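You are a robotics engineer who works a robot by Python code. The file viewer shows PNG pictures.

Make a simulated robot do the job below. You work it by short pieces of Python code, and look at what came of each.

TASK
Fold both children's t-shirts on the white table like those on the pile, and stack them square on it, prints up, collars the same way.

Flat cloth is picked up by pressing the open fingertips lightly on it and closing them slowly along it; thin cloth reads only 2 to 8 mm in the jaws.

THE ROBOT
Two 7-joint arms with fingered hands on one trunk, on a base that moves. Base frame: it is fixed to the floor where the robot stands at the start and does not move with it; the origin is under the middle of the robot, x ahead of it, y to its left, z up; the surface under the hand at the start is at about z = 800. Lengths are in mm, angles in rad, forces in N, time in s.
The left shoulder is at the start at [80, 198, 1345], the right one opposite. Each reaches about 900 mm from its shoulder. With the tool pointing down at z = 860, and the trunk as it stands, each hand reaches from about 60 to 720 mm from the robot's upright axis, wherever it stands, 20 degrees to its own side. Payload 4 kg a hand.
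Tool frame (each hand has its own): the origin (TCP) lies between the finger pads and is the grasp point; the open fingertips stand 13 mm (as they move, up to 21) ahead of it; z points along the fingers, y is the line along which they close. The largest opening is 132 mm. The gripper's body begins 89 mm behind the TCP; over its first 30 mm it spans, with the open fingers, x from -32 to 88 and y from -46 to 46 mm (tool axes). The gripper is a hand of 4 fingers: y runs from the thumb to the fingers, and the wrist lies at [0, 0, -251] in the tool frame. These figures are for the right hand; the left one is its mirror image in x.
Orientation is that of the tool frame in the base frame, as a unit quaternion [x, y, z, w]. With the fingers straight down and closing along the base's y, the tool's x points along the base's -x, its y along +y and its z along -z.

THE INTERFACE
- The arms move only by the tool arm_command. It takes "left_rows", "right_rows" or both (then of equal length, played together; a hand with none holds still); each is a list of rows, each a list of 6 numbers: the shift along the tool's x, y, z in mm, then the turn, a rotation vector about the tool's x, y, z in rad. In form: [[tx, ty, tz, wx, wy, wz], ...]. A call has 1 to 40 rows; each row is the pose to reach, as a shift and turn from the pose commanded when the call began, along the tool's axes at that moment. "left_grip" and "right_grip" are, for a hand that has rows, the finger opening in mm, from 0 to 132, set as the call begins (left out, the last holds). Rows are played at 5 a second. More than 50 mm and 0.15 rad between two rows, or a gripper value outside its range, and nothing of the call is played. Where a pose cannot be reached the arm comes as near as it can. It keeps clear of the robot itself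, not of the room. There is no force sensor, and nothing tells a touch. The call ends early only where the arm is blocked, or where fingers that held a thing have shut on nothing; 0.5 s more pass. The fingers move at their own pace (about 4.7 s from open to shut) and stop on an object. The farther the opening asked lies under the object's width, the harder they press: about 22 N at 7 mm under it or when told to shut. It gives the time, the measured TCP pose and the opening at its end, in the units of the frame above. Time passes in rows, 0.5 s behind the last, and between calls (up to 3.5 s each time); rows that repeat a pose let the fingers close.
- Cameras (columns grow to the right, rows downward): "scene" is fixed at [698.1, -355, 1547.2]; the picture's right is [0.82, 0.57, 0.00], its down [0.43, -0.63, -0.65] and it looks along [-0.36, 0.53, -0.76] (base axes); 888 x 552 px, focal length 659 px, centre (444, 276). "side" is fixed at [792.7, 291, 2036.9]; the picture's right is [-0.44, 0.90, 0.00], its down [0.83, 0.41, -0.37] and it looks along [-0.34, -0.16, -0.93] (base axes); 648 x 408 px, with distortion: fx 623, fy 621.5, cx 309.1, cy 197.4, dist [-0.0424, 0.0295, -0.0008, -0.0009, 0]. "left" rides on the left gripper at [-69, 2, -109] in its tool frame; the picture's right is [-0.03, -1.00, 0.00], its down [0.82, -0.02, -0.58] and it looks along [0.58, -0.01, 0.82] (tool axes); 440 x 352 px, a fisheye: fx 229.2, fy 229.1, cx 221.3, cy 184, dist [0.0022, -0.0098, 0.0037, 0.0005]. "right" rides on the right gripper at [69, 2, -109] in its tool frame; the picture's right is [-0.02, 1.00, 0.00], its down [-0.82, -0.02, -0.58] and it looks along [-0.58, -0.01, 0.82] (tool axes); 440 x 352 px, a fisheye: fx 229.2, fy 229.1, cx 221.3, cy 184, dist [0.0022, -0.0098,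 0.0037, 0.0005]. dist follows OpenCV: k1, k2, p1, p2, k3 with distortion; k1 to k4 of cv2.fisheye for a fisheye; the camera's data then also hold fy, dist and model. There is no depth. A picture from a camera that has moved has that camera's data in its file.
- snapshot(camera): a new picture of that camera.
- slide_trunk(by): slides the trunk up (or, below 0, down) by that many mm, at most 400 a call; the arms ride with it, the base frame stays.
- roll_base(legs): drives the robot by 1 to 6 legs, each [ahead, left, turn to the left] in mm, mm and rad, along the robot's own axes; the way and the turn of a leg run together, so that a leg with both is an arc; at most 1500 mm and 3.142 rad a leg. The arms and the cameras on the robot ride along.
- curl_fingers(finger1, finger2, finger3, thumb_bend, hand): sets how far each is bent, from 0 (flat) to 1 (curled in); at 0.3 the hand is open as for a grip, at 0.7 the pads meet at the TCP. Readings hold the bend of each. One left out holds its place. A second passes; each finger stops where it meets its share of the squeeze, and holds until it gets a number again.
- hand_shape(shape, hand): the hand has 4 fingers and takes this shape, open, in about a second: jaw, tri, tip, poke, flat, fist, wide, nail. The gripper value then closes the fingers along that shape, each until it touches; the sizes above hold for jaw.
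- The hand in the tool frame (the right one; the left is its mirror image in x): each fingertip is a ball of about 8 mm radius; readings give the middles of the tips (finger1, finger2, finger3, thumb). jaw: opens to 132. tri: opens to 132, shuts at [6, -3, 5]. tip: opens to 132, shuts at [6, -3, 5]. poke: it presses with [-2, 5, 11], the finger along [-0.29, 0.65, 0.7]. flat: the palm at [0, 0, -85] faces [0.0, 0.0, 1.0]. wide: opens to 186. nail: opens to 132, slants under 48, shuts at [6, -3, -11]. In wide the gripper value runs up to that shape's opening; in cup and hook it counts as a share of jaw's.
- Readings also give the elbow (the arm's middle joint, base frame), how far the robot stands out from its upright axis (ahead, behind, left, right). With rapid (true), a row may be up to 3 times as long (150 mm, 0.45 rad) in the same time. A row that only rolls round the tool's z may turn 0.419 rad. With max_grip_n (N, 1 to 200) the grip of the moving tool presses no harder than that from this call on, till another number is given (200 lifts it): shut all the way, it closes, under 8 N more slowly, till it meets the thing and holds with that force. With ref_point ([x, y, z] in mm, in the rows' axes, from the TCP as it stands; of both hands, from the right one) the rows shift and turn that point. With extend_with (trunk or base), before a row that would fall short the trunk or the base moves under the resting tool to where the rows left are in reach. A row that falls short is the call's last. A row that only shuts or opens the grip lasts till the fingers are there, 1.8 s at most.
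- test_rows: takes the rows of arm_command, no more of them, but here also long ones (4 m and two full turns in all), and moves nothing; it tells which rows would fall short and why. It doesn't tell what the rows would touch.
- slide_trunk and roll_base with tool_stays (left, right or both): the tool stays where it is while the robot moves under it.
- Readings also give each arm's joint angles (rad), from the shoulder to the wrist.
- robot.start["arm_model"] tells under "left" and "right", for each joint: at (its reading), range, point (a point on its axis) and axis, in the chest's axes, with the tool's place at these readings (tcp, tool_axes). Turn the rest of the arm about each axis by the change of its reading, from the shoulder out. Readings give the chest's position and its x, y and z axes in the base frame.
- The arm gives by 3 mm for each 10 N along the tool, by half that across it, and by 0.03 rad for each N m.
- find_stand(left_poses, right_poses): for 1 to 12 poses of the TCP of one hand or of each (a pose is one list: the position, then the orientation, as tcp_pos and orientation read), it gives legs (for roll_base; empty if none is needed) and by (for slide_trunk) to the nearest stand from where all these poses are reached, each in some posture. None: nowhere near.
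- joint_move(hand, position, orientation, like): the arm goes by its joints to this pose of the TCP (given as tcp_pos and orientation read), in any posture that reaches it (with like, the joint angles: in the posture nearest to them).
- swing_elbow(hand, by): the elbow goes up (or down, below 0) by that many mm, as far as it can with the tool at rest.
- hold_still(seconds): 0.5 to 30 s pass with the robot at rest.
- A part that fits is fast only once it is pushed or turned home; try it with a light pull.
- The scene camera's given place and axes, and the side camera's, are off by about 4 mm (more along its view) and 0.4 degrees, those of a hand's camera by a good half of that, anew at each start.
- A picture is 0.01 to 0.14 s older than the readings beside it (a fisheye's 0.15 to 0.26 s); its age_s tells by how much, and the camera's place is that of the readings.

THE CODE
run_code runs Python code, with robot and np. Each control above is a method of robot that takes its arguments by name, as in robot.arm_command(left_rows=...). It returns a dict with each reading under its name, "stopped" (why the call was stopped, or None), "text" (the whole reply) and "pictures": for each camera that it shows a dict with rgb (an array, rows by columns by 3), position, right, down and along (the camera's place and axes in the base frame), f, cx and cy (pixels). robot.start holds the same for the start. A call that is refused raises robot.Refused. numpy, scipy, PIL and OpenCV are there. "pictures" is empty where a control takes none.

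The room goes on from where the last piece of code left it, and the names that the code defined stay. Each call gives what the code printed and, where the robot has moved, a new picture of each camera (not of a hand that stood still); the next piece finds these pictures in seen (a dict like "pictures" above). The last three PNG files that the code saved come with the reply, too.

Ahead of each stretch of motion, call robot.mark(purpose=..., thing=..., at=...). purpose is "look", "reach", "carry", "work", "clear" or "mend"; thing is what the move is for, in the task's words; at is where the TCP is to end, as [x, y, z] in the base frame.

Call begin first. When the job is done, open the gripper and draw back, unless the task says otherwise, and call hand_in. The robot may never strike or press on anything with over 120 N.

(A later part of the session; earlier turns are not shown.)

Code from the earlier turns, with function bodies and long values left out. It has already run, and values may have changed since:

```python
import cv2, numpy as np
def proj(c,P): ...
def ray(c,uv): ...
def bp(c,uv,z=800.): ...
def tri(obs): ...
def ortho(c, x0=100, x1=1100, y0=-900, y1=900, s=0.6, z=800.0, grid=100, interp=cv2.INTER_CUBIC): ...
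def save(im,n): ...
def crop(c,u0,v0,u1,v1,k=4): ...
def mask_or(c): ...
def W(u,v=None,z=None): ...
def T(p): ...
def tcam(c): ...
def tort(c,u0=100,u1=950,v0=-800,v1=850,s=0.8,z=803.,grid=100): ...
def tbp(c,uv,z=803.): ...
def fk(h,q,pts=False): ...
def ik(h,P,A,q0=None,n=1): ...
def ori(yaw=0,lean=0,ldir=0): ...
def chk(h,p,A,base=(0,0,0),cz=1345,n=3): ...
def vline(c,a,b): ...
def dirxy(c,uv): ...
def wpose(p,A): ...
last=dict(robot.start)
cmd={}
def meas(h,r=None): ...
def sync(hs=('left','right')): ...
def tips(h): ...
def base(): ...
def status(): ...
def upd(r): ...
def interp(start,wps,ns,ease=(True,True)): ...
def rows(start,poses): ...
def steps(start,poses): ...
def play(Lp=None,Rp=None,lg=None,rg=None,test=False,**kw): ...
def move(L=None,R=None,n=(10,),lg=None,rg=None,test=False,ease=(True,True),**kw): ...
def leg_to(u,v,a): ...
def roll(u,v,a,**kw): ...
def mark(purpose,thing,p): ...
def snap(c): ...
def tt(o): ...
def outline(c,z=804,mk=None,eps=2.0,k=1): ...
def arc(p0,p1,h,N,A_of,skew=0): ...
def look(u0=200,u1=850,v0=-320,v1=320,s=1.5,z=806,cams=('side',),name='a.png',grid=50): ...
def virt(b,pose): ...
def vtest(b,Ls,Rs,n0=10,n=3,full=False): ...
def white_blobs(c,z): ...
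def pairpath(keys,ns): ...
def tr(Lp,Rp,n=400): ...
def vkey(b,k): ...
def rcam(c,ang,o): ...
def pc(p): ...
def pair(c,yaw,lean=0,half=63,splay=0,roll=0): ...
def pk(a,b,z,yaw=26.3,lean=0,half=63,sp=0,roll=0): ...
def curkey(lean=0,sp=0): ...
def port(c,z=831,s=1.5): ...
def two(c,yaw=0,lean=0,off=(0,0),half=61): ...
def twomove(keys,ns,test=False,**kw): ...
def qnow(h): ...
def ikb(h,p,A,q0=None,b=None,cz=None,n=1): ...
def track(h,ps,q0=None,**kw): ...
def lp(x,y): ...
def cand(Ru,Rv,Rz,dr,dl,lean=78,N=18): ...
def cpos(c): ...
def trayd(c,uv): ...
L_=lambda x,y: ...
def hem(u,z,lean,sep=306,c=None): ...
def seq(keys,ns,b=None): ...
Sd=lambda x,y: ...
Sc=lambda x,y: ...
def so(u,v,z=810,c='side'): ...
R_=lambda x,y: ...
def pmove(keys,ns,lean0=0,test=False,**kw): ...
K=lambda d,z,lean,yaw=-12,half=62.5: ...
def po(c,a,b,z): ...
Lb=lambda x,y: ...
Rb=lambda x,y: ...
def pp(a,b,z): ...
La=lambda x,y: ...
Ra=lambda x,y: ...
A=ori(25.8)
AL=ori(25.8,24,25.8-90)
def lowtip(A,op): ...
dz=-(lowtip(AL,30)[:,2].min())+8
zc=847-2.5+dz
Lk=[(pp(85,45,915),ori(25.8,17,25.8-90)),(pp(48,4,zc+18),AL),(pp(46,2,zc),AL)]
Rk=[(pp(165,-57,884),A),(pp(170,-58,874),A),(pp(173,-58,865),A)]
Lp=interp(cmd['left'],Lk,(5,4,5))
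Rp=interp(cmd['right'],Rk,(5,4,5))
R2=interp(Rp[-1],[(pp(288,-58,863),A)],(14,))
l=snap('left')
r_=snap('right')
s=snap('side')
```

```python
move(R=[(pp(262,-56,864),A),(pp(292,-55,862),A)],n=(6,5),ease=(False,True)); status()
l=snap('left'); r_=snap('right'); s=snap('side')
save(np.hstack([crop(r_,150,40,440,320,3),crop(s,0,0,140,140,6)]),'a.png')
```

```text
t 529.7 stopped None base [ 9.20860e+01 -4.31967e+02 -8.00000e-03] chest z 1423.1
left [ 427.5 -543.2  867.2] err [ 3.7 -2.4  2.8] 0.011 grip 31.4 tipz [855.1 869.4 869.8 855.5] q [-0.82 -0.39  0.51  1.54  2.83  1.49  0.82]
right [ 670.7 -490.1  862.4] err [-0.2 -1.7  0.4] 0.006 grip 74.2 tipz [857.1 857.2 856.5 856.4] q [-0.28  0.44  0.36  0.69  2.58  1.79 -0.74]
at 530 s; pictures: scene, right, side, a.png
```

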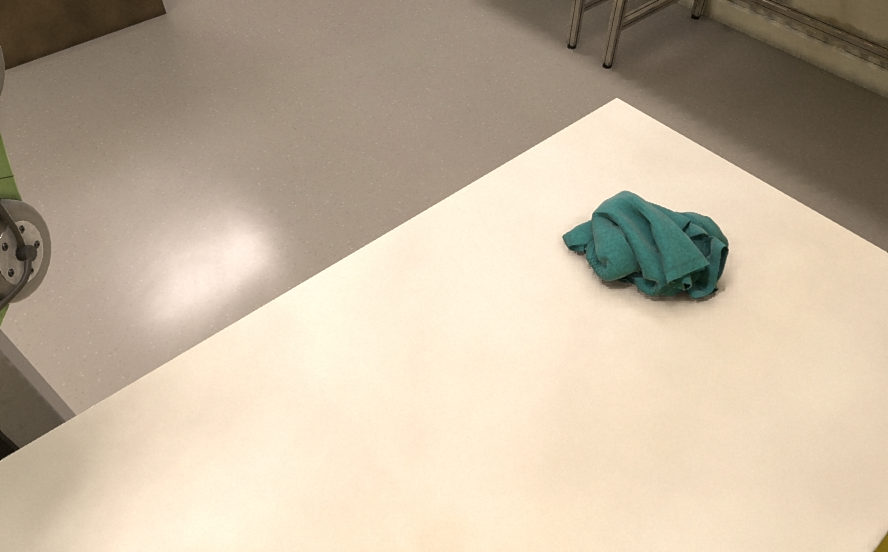

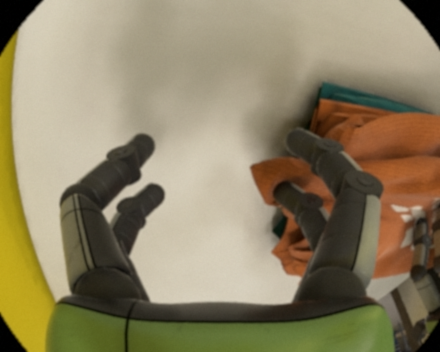

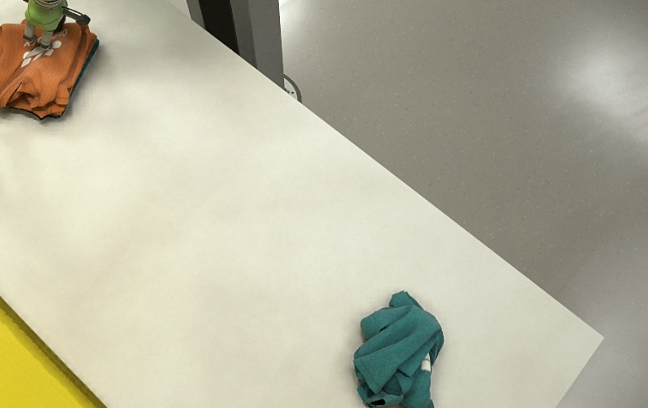

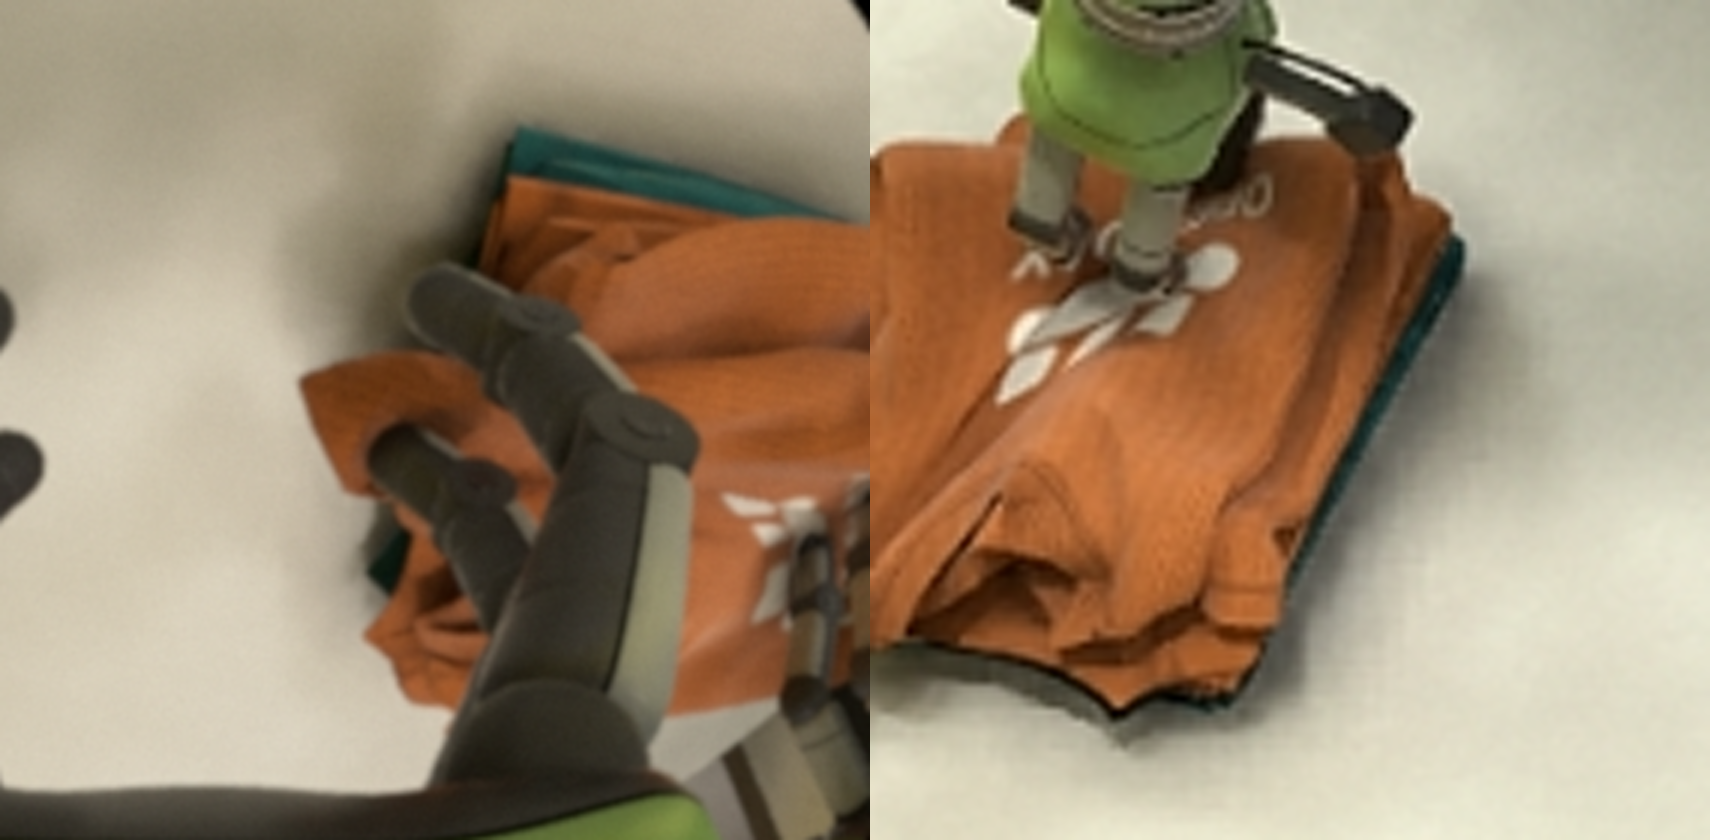

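```python
save(cv2.resize(l['rgb'],None,fx=2.5,fy=2.5,interpolation=cv2.INTER_CUBIC),'a.png')
save(np.hstack([port(s,850,2.0),port(r_,850,2.0)]),'b.png')
for h in('left','right'): print([pc(t).tolist() for t in tips(h)])
```

```text
[[24.0, 12.0, 855.0], [26.0, -20.0, 869.0], [71.0, -20.0, 870.0], [72.0, 13.0, 855.0]]
[[245.0, -76.0, 857.0], [250.0, -39.0, 857.0], [337.0, -38.0, 857.0], [337.0, -74.0, 856.0]]
at 530 s; pictures: a.png, b.png
```

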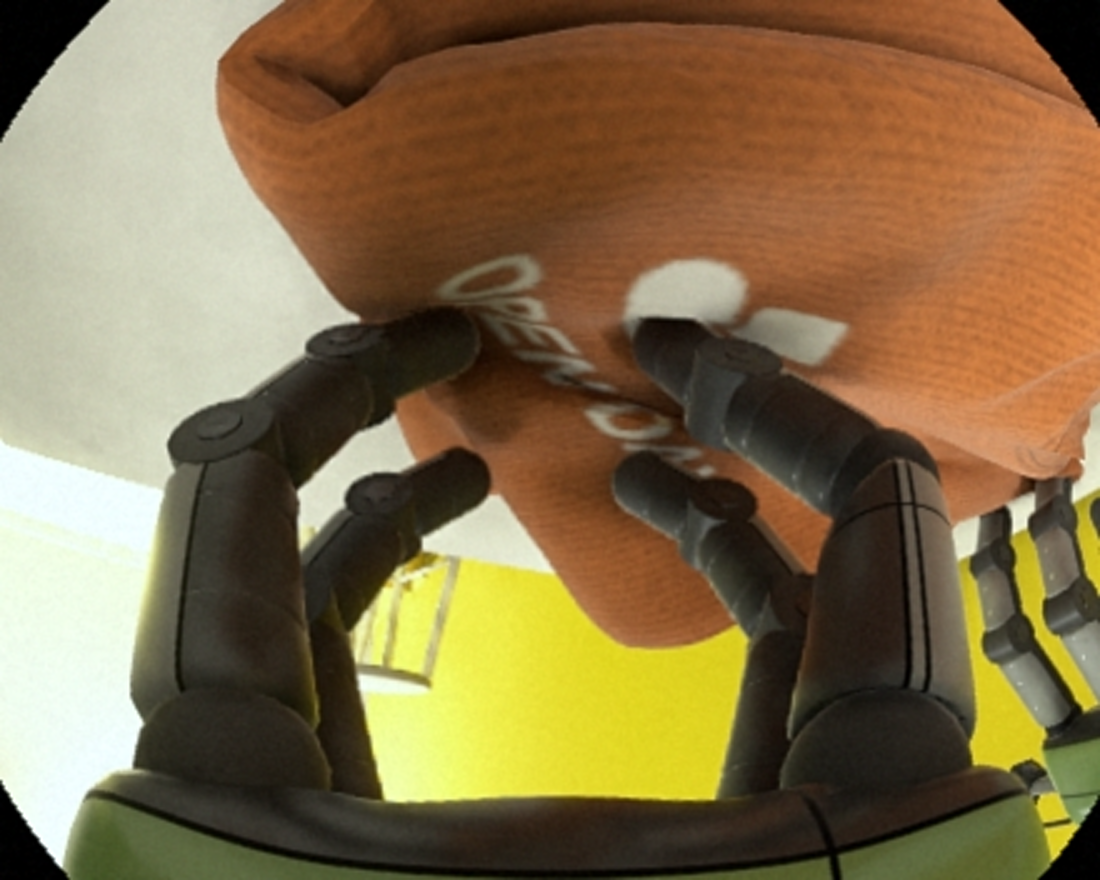

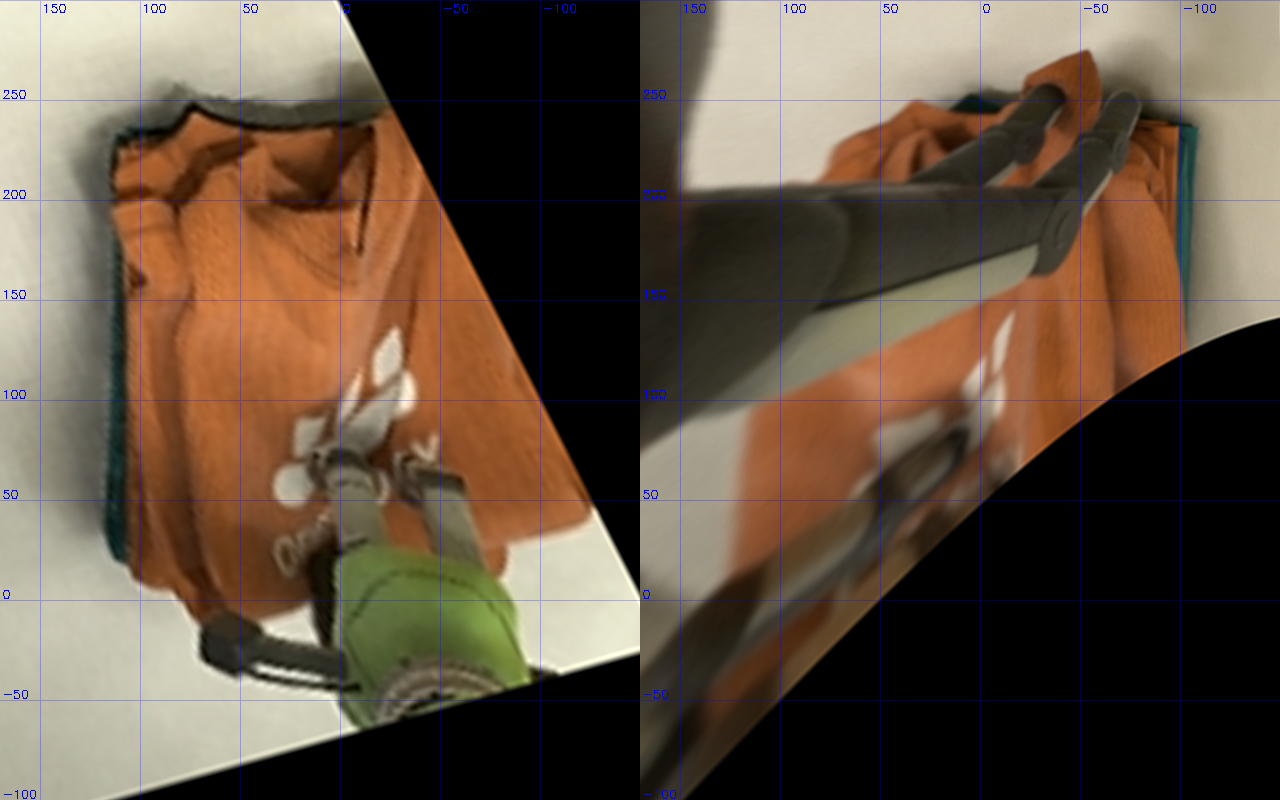

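```python
mark('mend','orange t-shirt: let the tension out',pp(240,-62,915))
move(R=[(pp(274,-57,867),A),(pp(258,-60,885),A),(pp(240,-62,915),A)],n=(4,3,3)); status()
l=snap('left'); r_=snap('right'); s=snap('side')
save(np.hstack([crop(r_,150,40,440,320,3),crop(s,0,0,140,140,6)]),'a.png')
save(np.hstack([port(s,850,2.0),port(r_,850,2.0)]),'b.png')
print(pc(T(last['right_elbow'])),pc(T(last['left_elbow'])))
```

```text
t 532.4 stopped None base [ 9.20860e+01 -4.31967e+02 -8.00000e-03] chest z 1423.1
left [ 425.9 -542.9  866.7] err [ 2.1 -2.1  2.3] 0.003 grip 29.0 tipz [854.7 869.  869.1 855.4] q [-0.82 -0.39  0.51  1.54  2.83  1.5   0.82]
right [ 627.3 -518.2  915. ] err [ 0.5 -1.4  0. ] 0.0 grip 76.6 tipz [909.5 909.2 909.3 909.2] q [-0.24  0.1   0.67  0.94  2.42  2.12 -0.94]
[-6.20e+01 -1.00e+00  1.16e+03] [ -51.  394. 1106.]
at 532 s; pictures: scene, right, side, a.png, b.png
```

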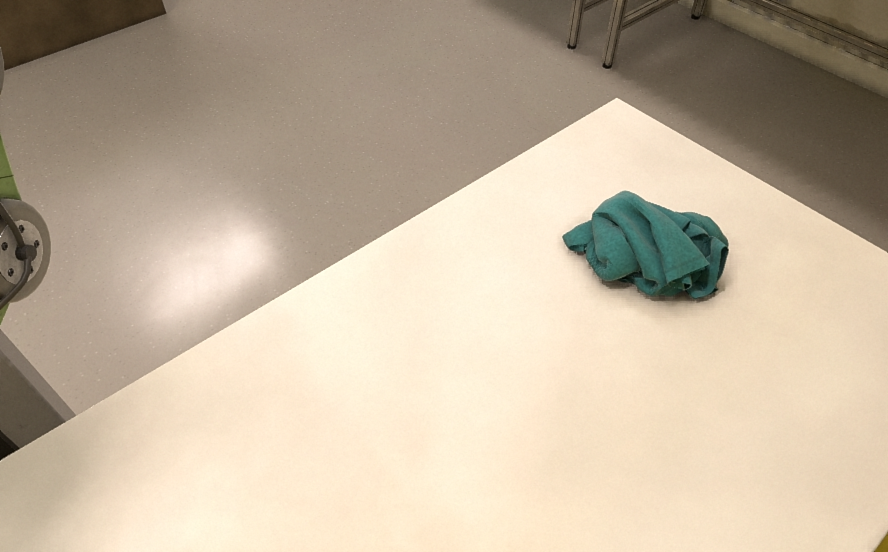

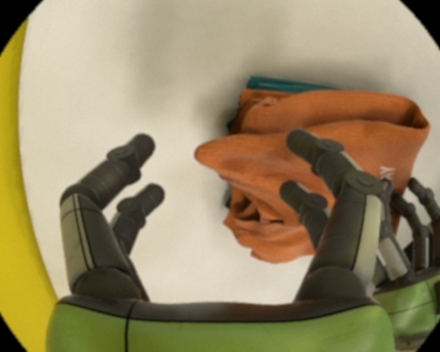

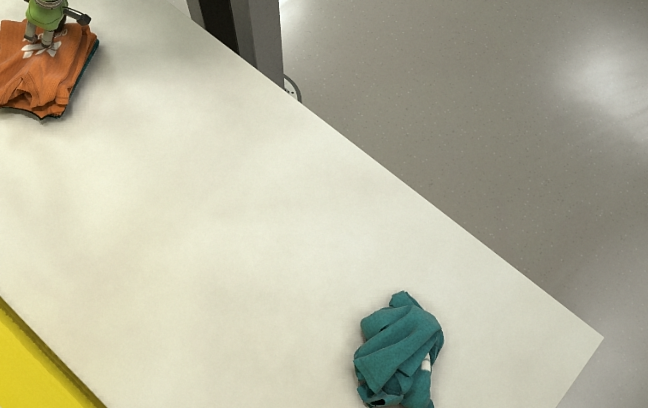

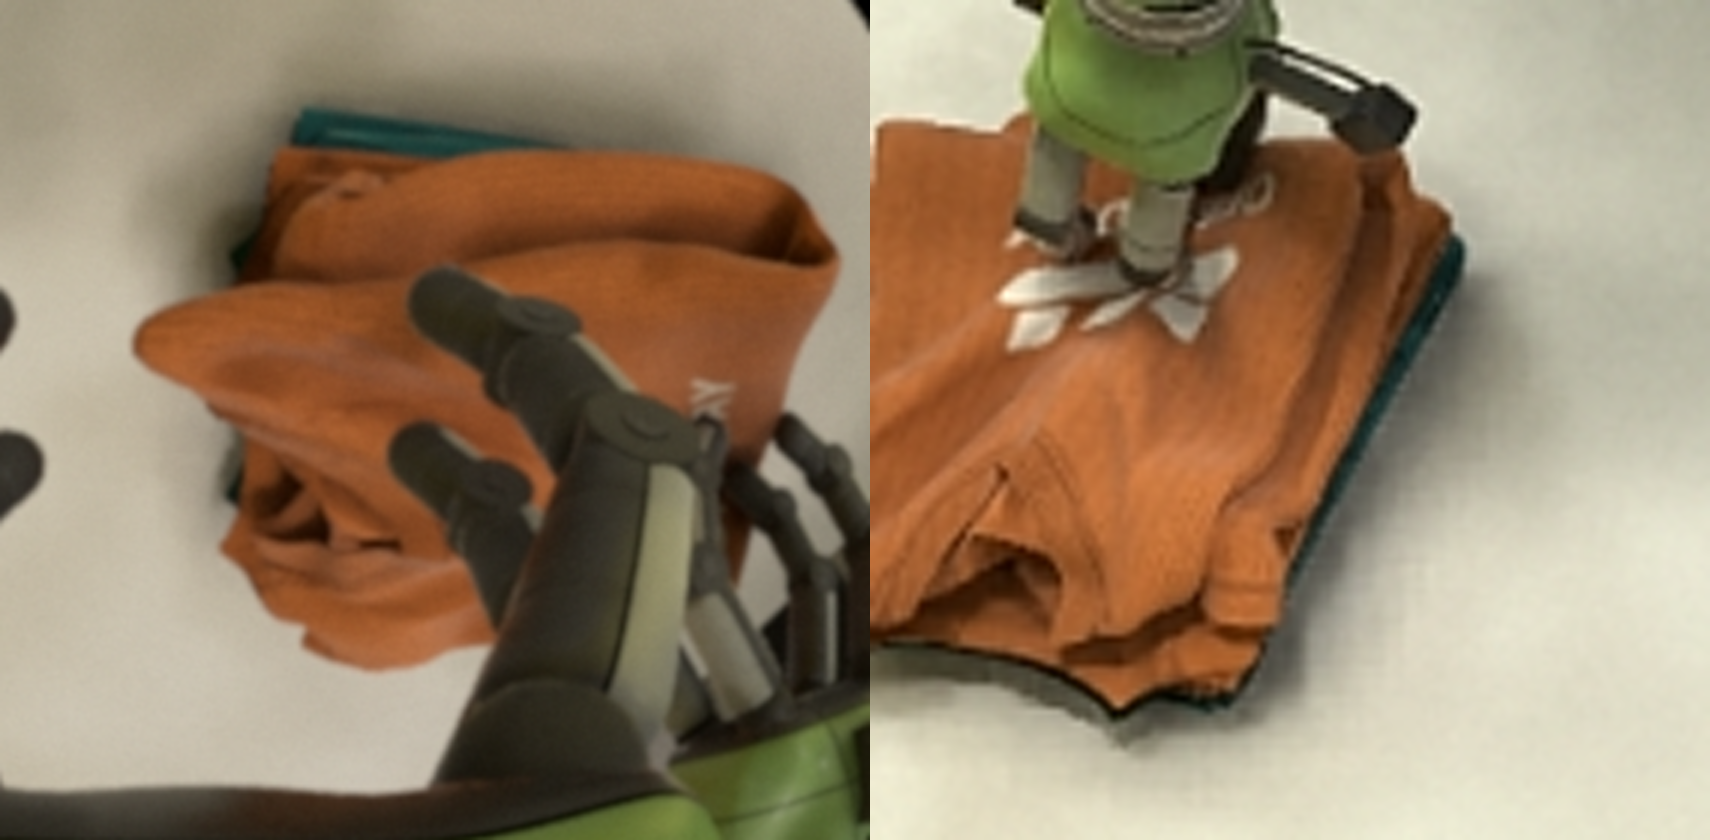

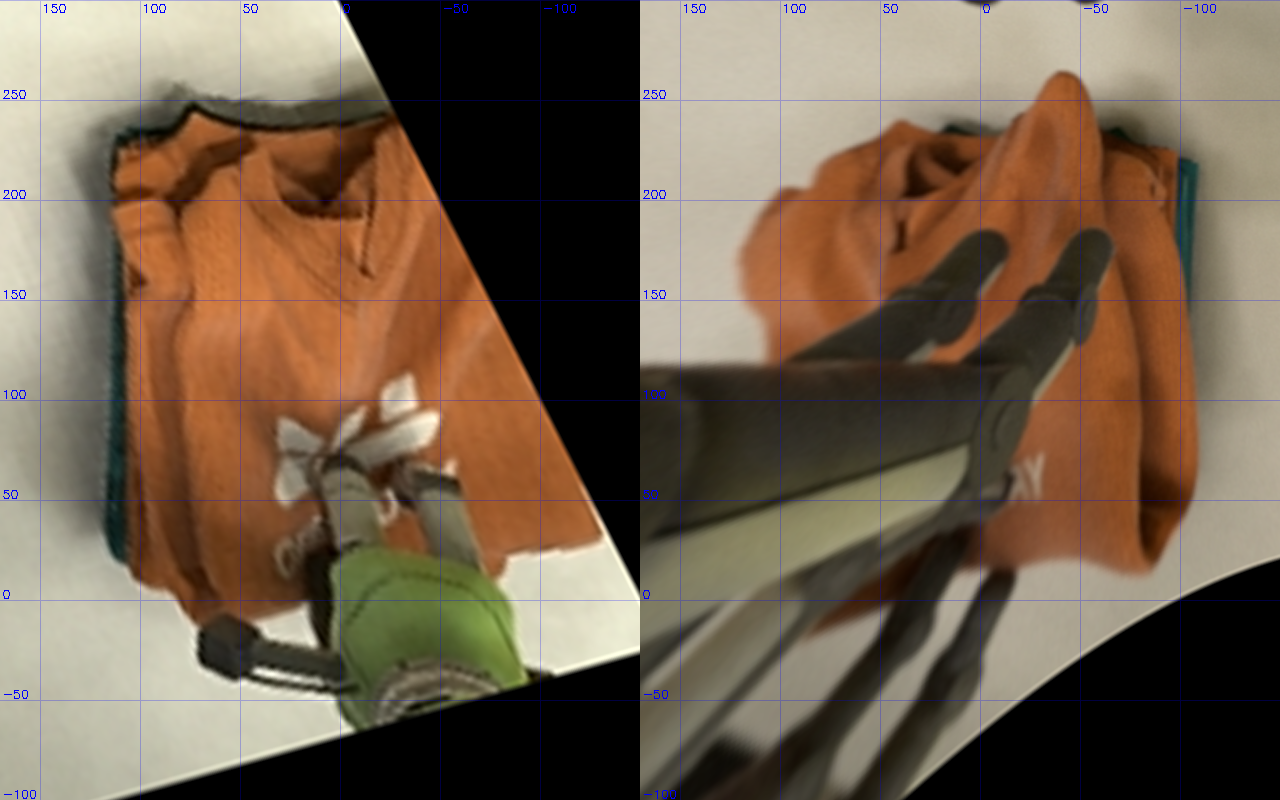

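```python
y0=25.8+12; y1=25.8-2
A0=ori(y0,4,y0); A1=ori(y1,4,y1)
print(lowtip(A0,76).round(1))
Rk=[(pp(175,-54,895),ori(y0-2,3,y0)),(pp(153,-50,876),A0),(pp(152,-50,866),A0)]
Rp=interp(cmd['right'],Rk,(5,3,3)); R2=interp(Rp[-1],[(pp(117,-68,866),A1)],(9,))
Lh=[cmd['left']]*20
print(tr(Lh,Rp+R2),steps(cmd['right'],Rp+R2))
```

```text
[[-25.  -42.1  -8.2]
 [-47.  -13.7  -8.2]
 [ 25.5  42.6  -1.8]
 [ 47.6  14.1  -1.8]]
every row is in reach (np.float64(16.812274485809773), 0.04698336130835093)
at 532 s; pictures: scene, side
```

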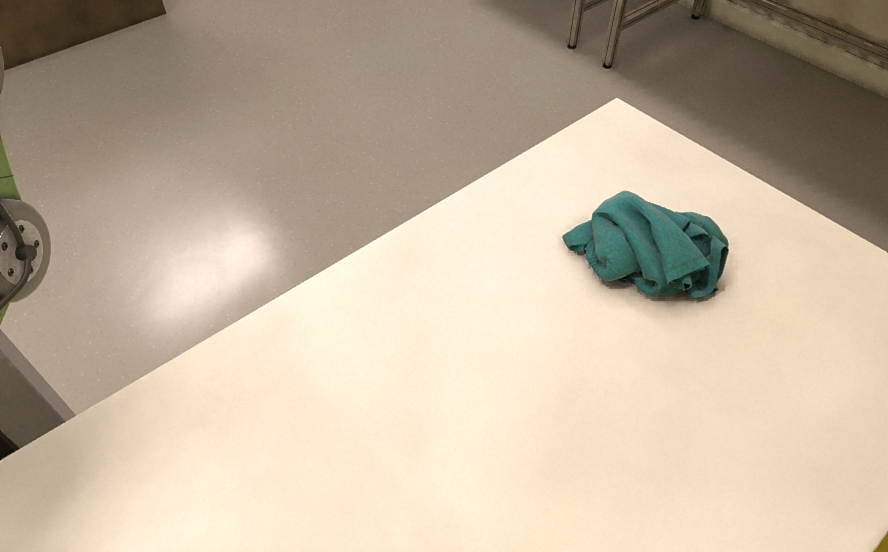

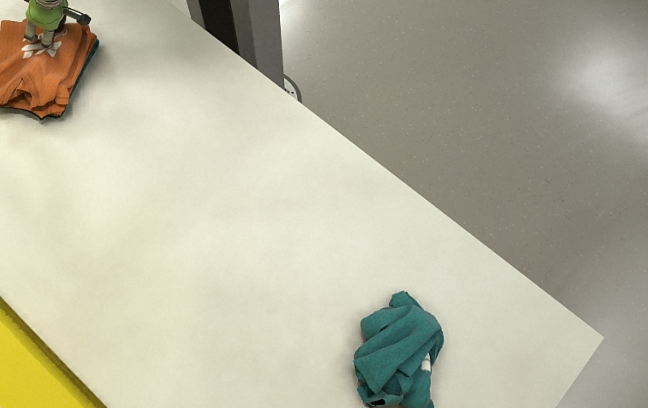

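```python
mark('mend','orange t-shirt: slide its top layer back square',pp(117,-68,866))
play(None,Rp); status()
print([pc(t).tolist() for t in tips('right')])
r_=snap('right'); s=snap('side')
save(np.hstack([crop(r_,80,40,400,320,3),crop(s,0,0,140,140,6)]),'a.png')
```

```text
t 535.1 stopped None base [ 9.20860e+01 -4.31967e+02 -8.00000e-03] chest z 1423.1
left [ 425.2 -543.   866.7] err [ 1.4 -2.2  2.3] 0.005 grip 29.7 tipz [854.9 869.  869.1 854. ] q [-0.82 -0.39  0.51  1.54  2.83  1.5   0.82]
right [ 542.5 -544.   866.5] err [ 0.6 -1.   0.5] 0.004 grip 75.9 tipz [857.9 858.5 863.9 864. ] q [-0.21 -0.28  0.71  1.24  2.53  1.96 -1.09]
[[112.0, -80.0, 858.0], [103.0, -43.0, 859.0], [193.0, -24.0, 864.0], [201.0, -59.0, 864.0]]
at 535 s; pictures: scene, right, side, a.png
```

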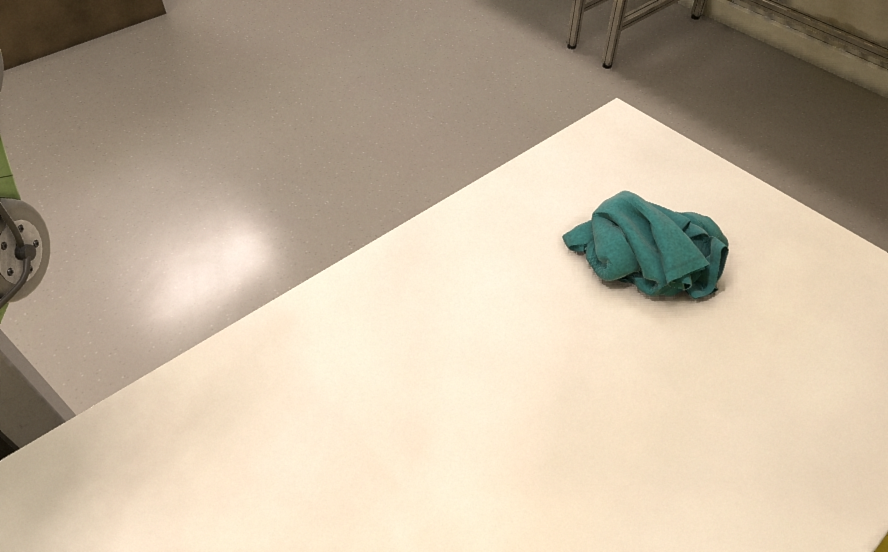

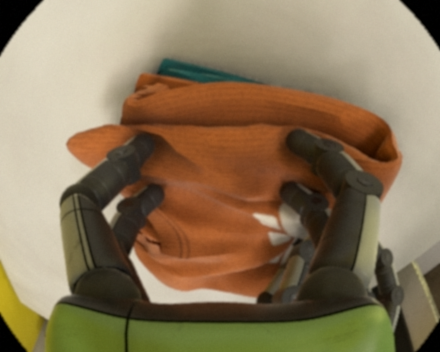

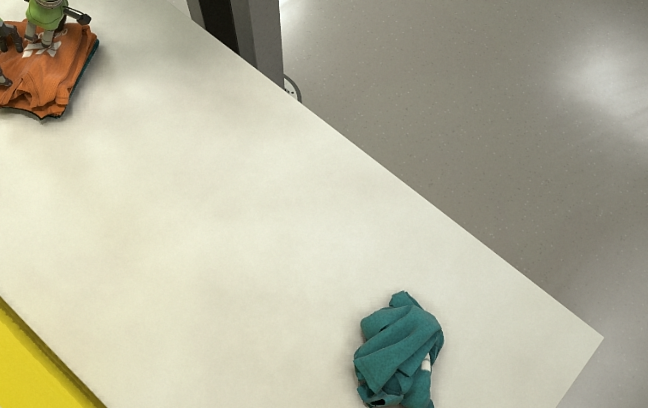

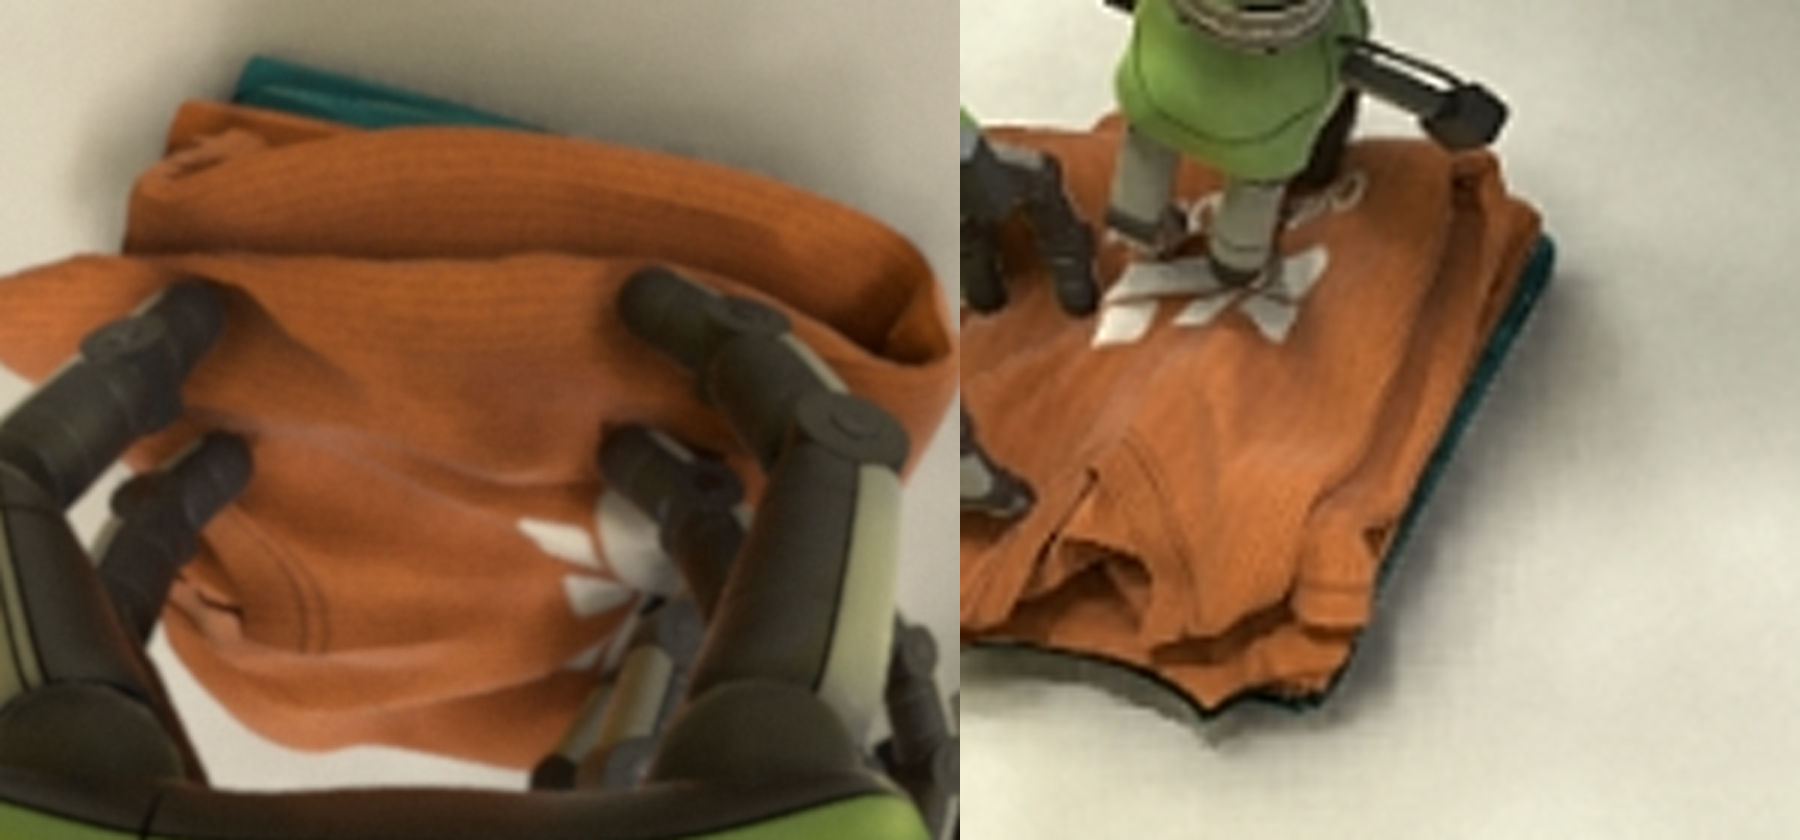

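```python
move(R=[(pp(120,-65,865.5),A1)],n=(9,)); status()
r_=snap('right'); s=snap('side')
save(np.hstack([crop(r_,60,40,400,320,3),crop(s,0,0,140,140,6)]),'a.png')
save(np.hstack([port(s,850,2.0),port(r_,850,2.0)]),'b.png')
```

```text
t 538.1 stopped None base [ 9.20860e+01 -4.31967e+02 -8.00000e-03] chest z 1423.1
left [ 425.2 -543.   866.7] err [ 1.4 -2.2  2.3] 0.005 grip 30.0 tipz [854.9 869.  869.1 854. ] q [-0.82 -0.39  0.51  1.54  2.83  1.5   0.82]
right [ 520.  -571.2  866.3] err [ 0.8 -1.   0.8] 0.003 grip 76.9 tipz [856.  858.4 863.4 863.7] q [-0.15 -0.38  0.71  1.34  2.52  1.96 -0.92]
at 538 s; pictures: scene, right, side, a.png, b.png
```

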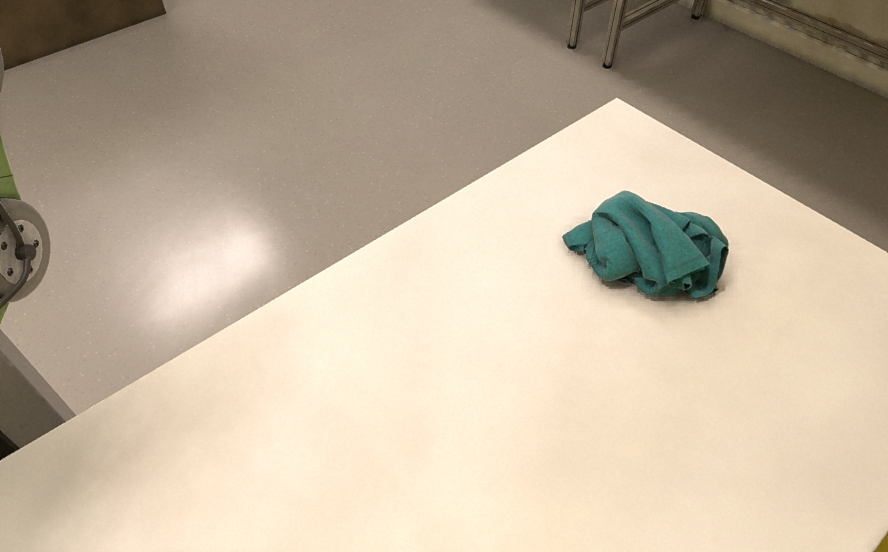

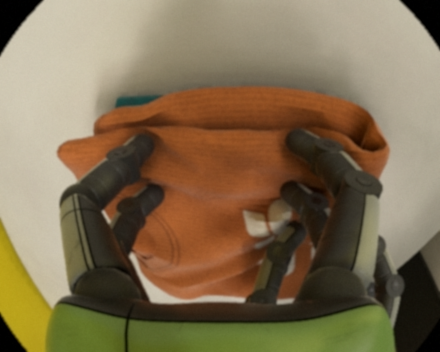

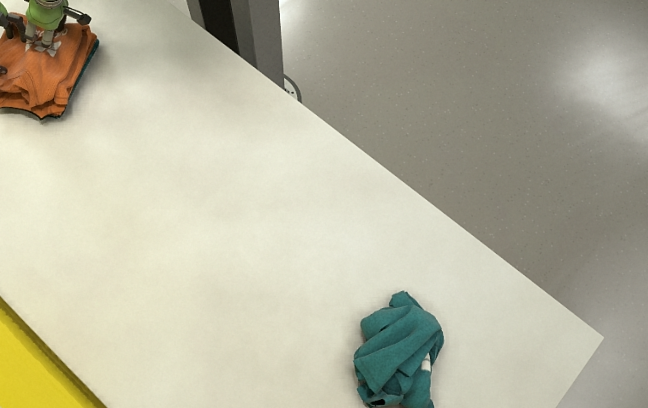

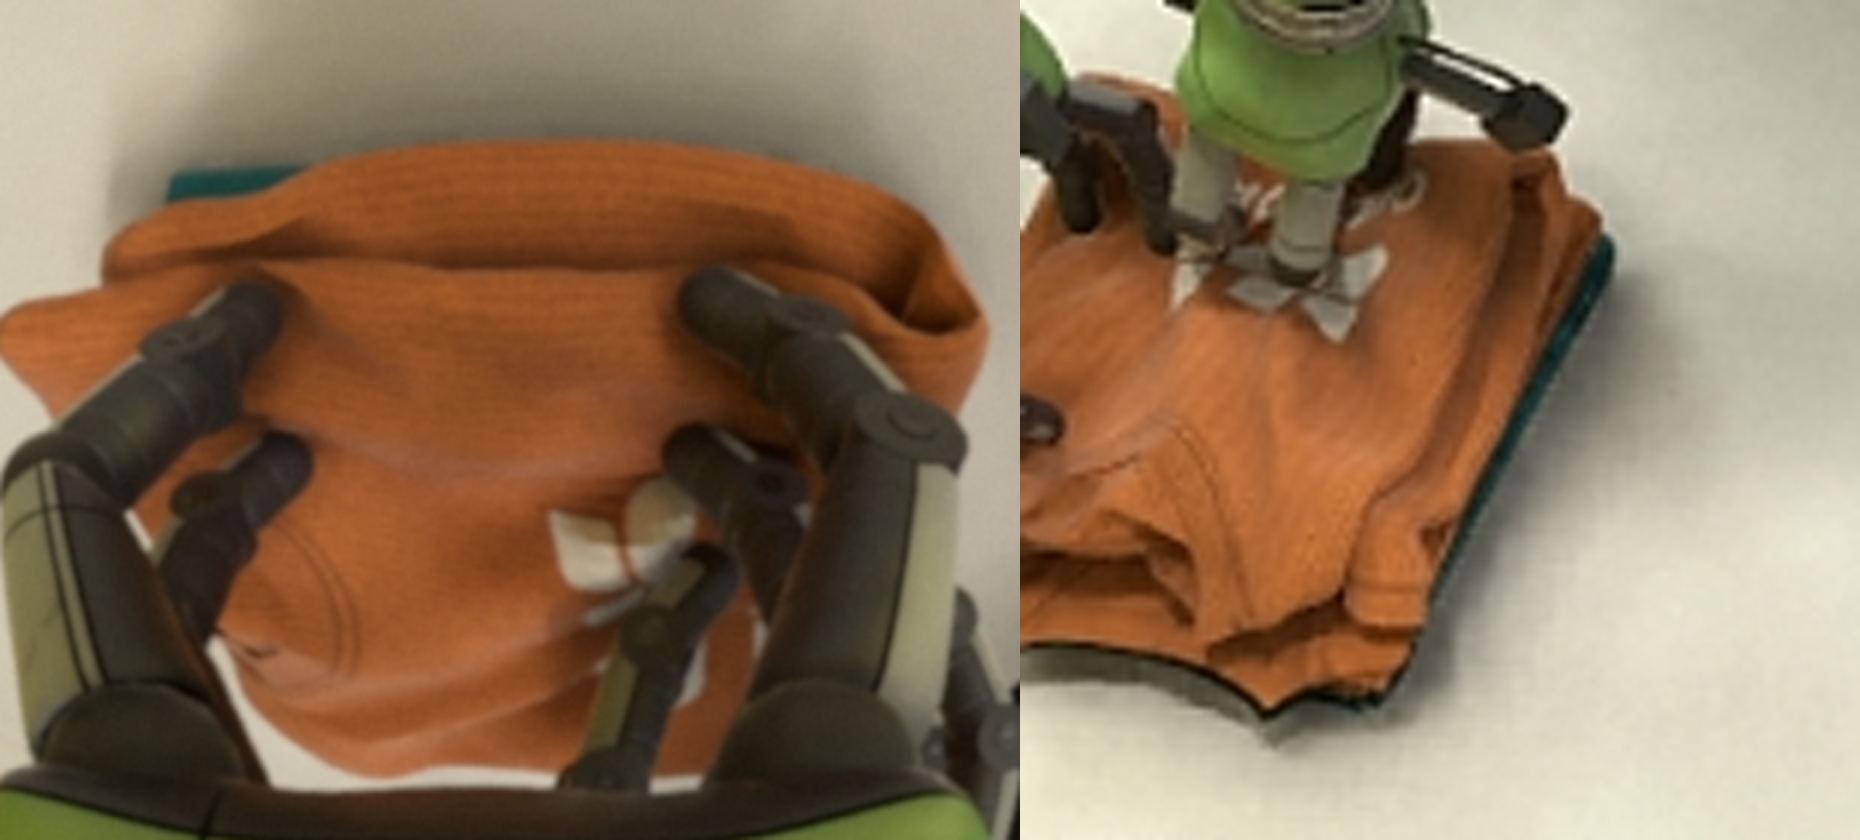

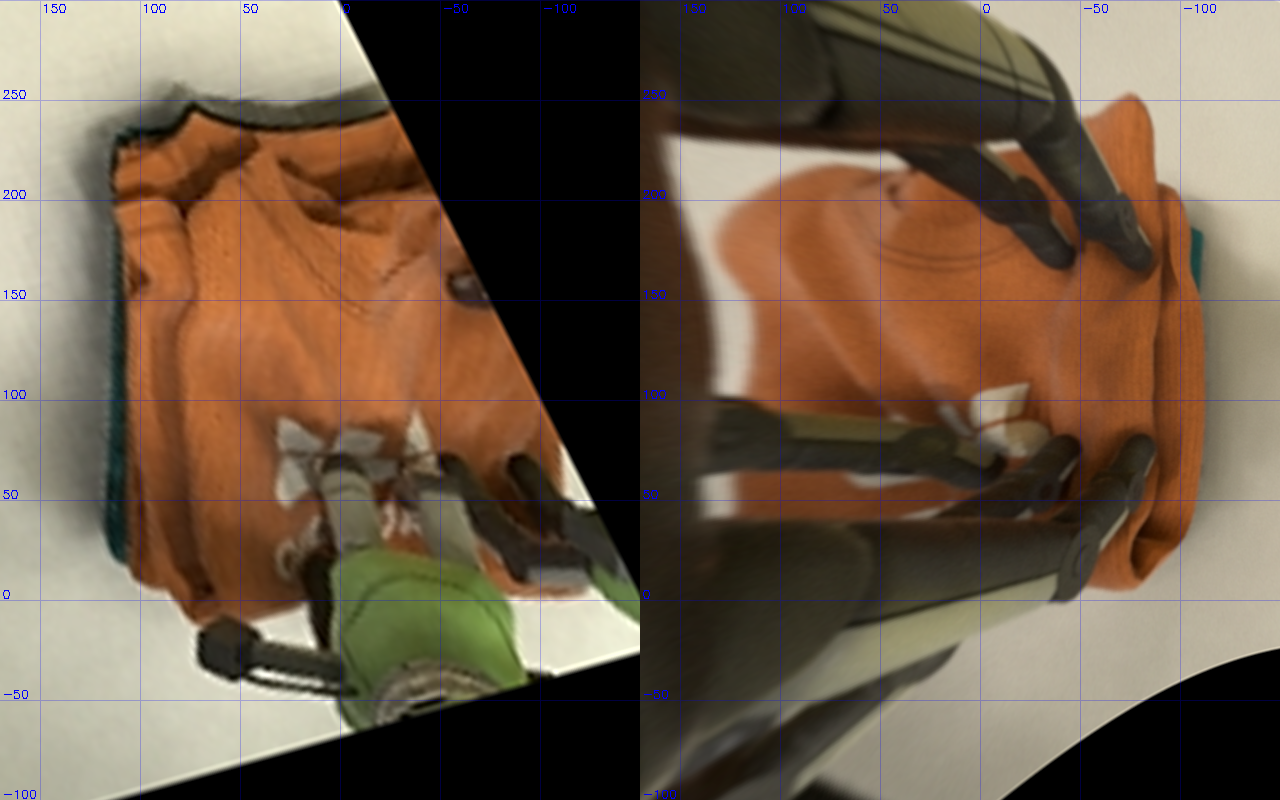

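```python
A=ori(25.8)
mark('clear','orange t-shirt on the pile',pp(120,-80,985))
move(L=[(pp(46,8,890),AL),(pp(100,110,985),ori(25.8,5,25.8-90))],R=[(pp(120,-65,888),A1),(pp(125,-85,985),A)],n=(3,7),lg=None); status()
l=snap('left'); r_=snap('right'); s=snap('side')
save(np.hstack([crop(l,130,110,330,320,4),crop(r_,110,110,310,320,4)]),'a.png')
save(np.hstack([port(l,856,2.0),port(r_,856,2.0),port(s,856,2.0)]),'b.png')
save(crop(s,0,0,140,140,6),'c.png')
```

```text
t 540.8 stopped None base [ 9.20860e+01 -4.31967e+02 -8.00000e-03] chest z 1423.1
left [ 428.4 -421.8  984.4] err [ 1.2 -1.8 -0.6] 0.004 grip 30.4 tipz [977.7 980.9 980.7 977. ] q [-0.6  -0.62  1.03  1.58  2.25  2.44  0.14]
right [ 532.7 -587.7  985.3] err [ 0.5 -1.5  0.3] 0.006 grip 77.2 tipz [980.7 978.9 979.2 979.6] q [-0.12 -0.44  1.11  1.26  2.16  2.5  -1.32]
at 541 s; pictures: scene, right, left, side, a.png, b.png, c.png
```

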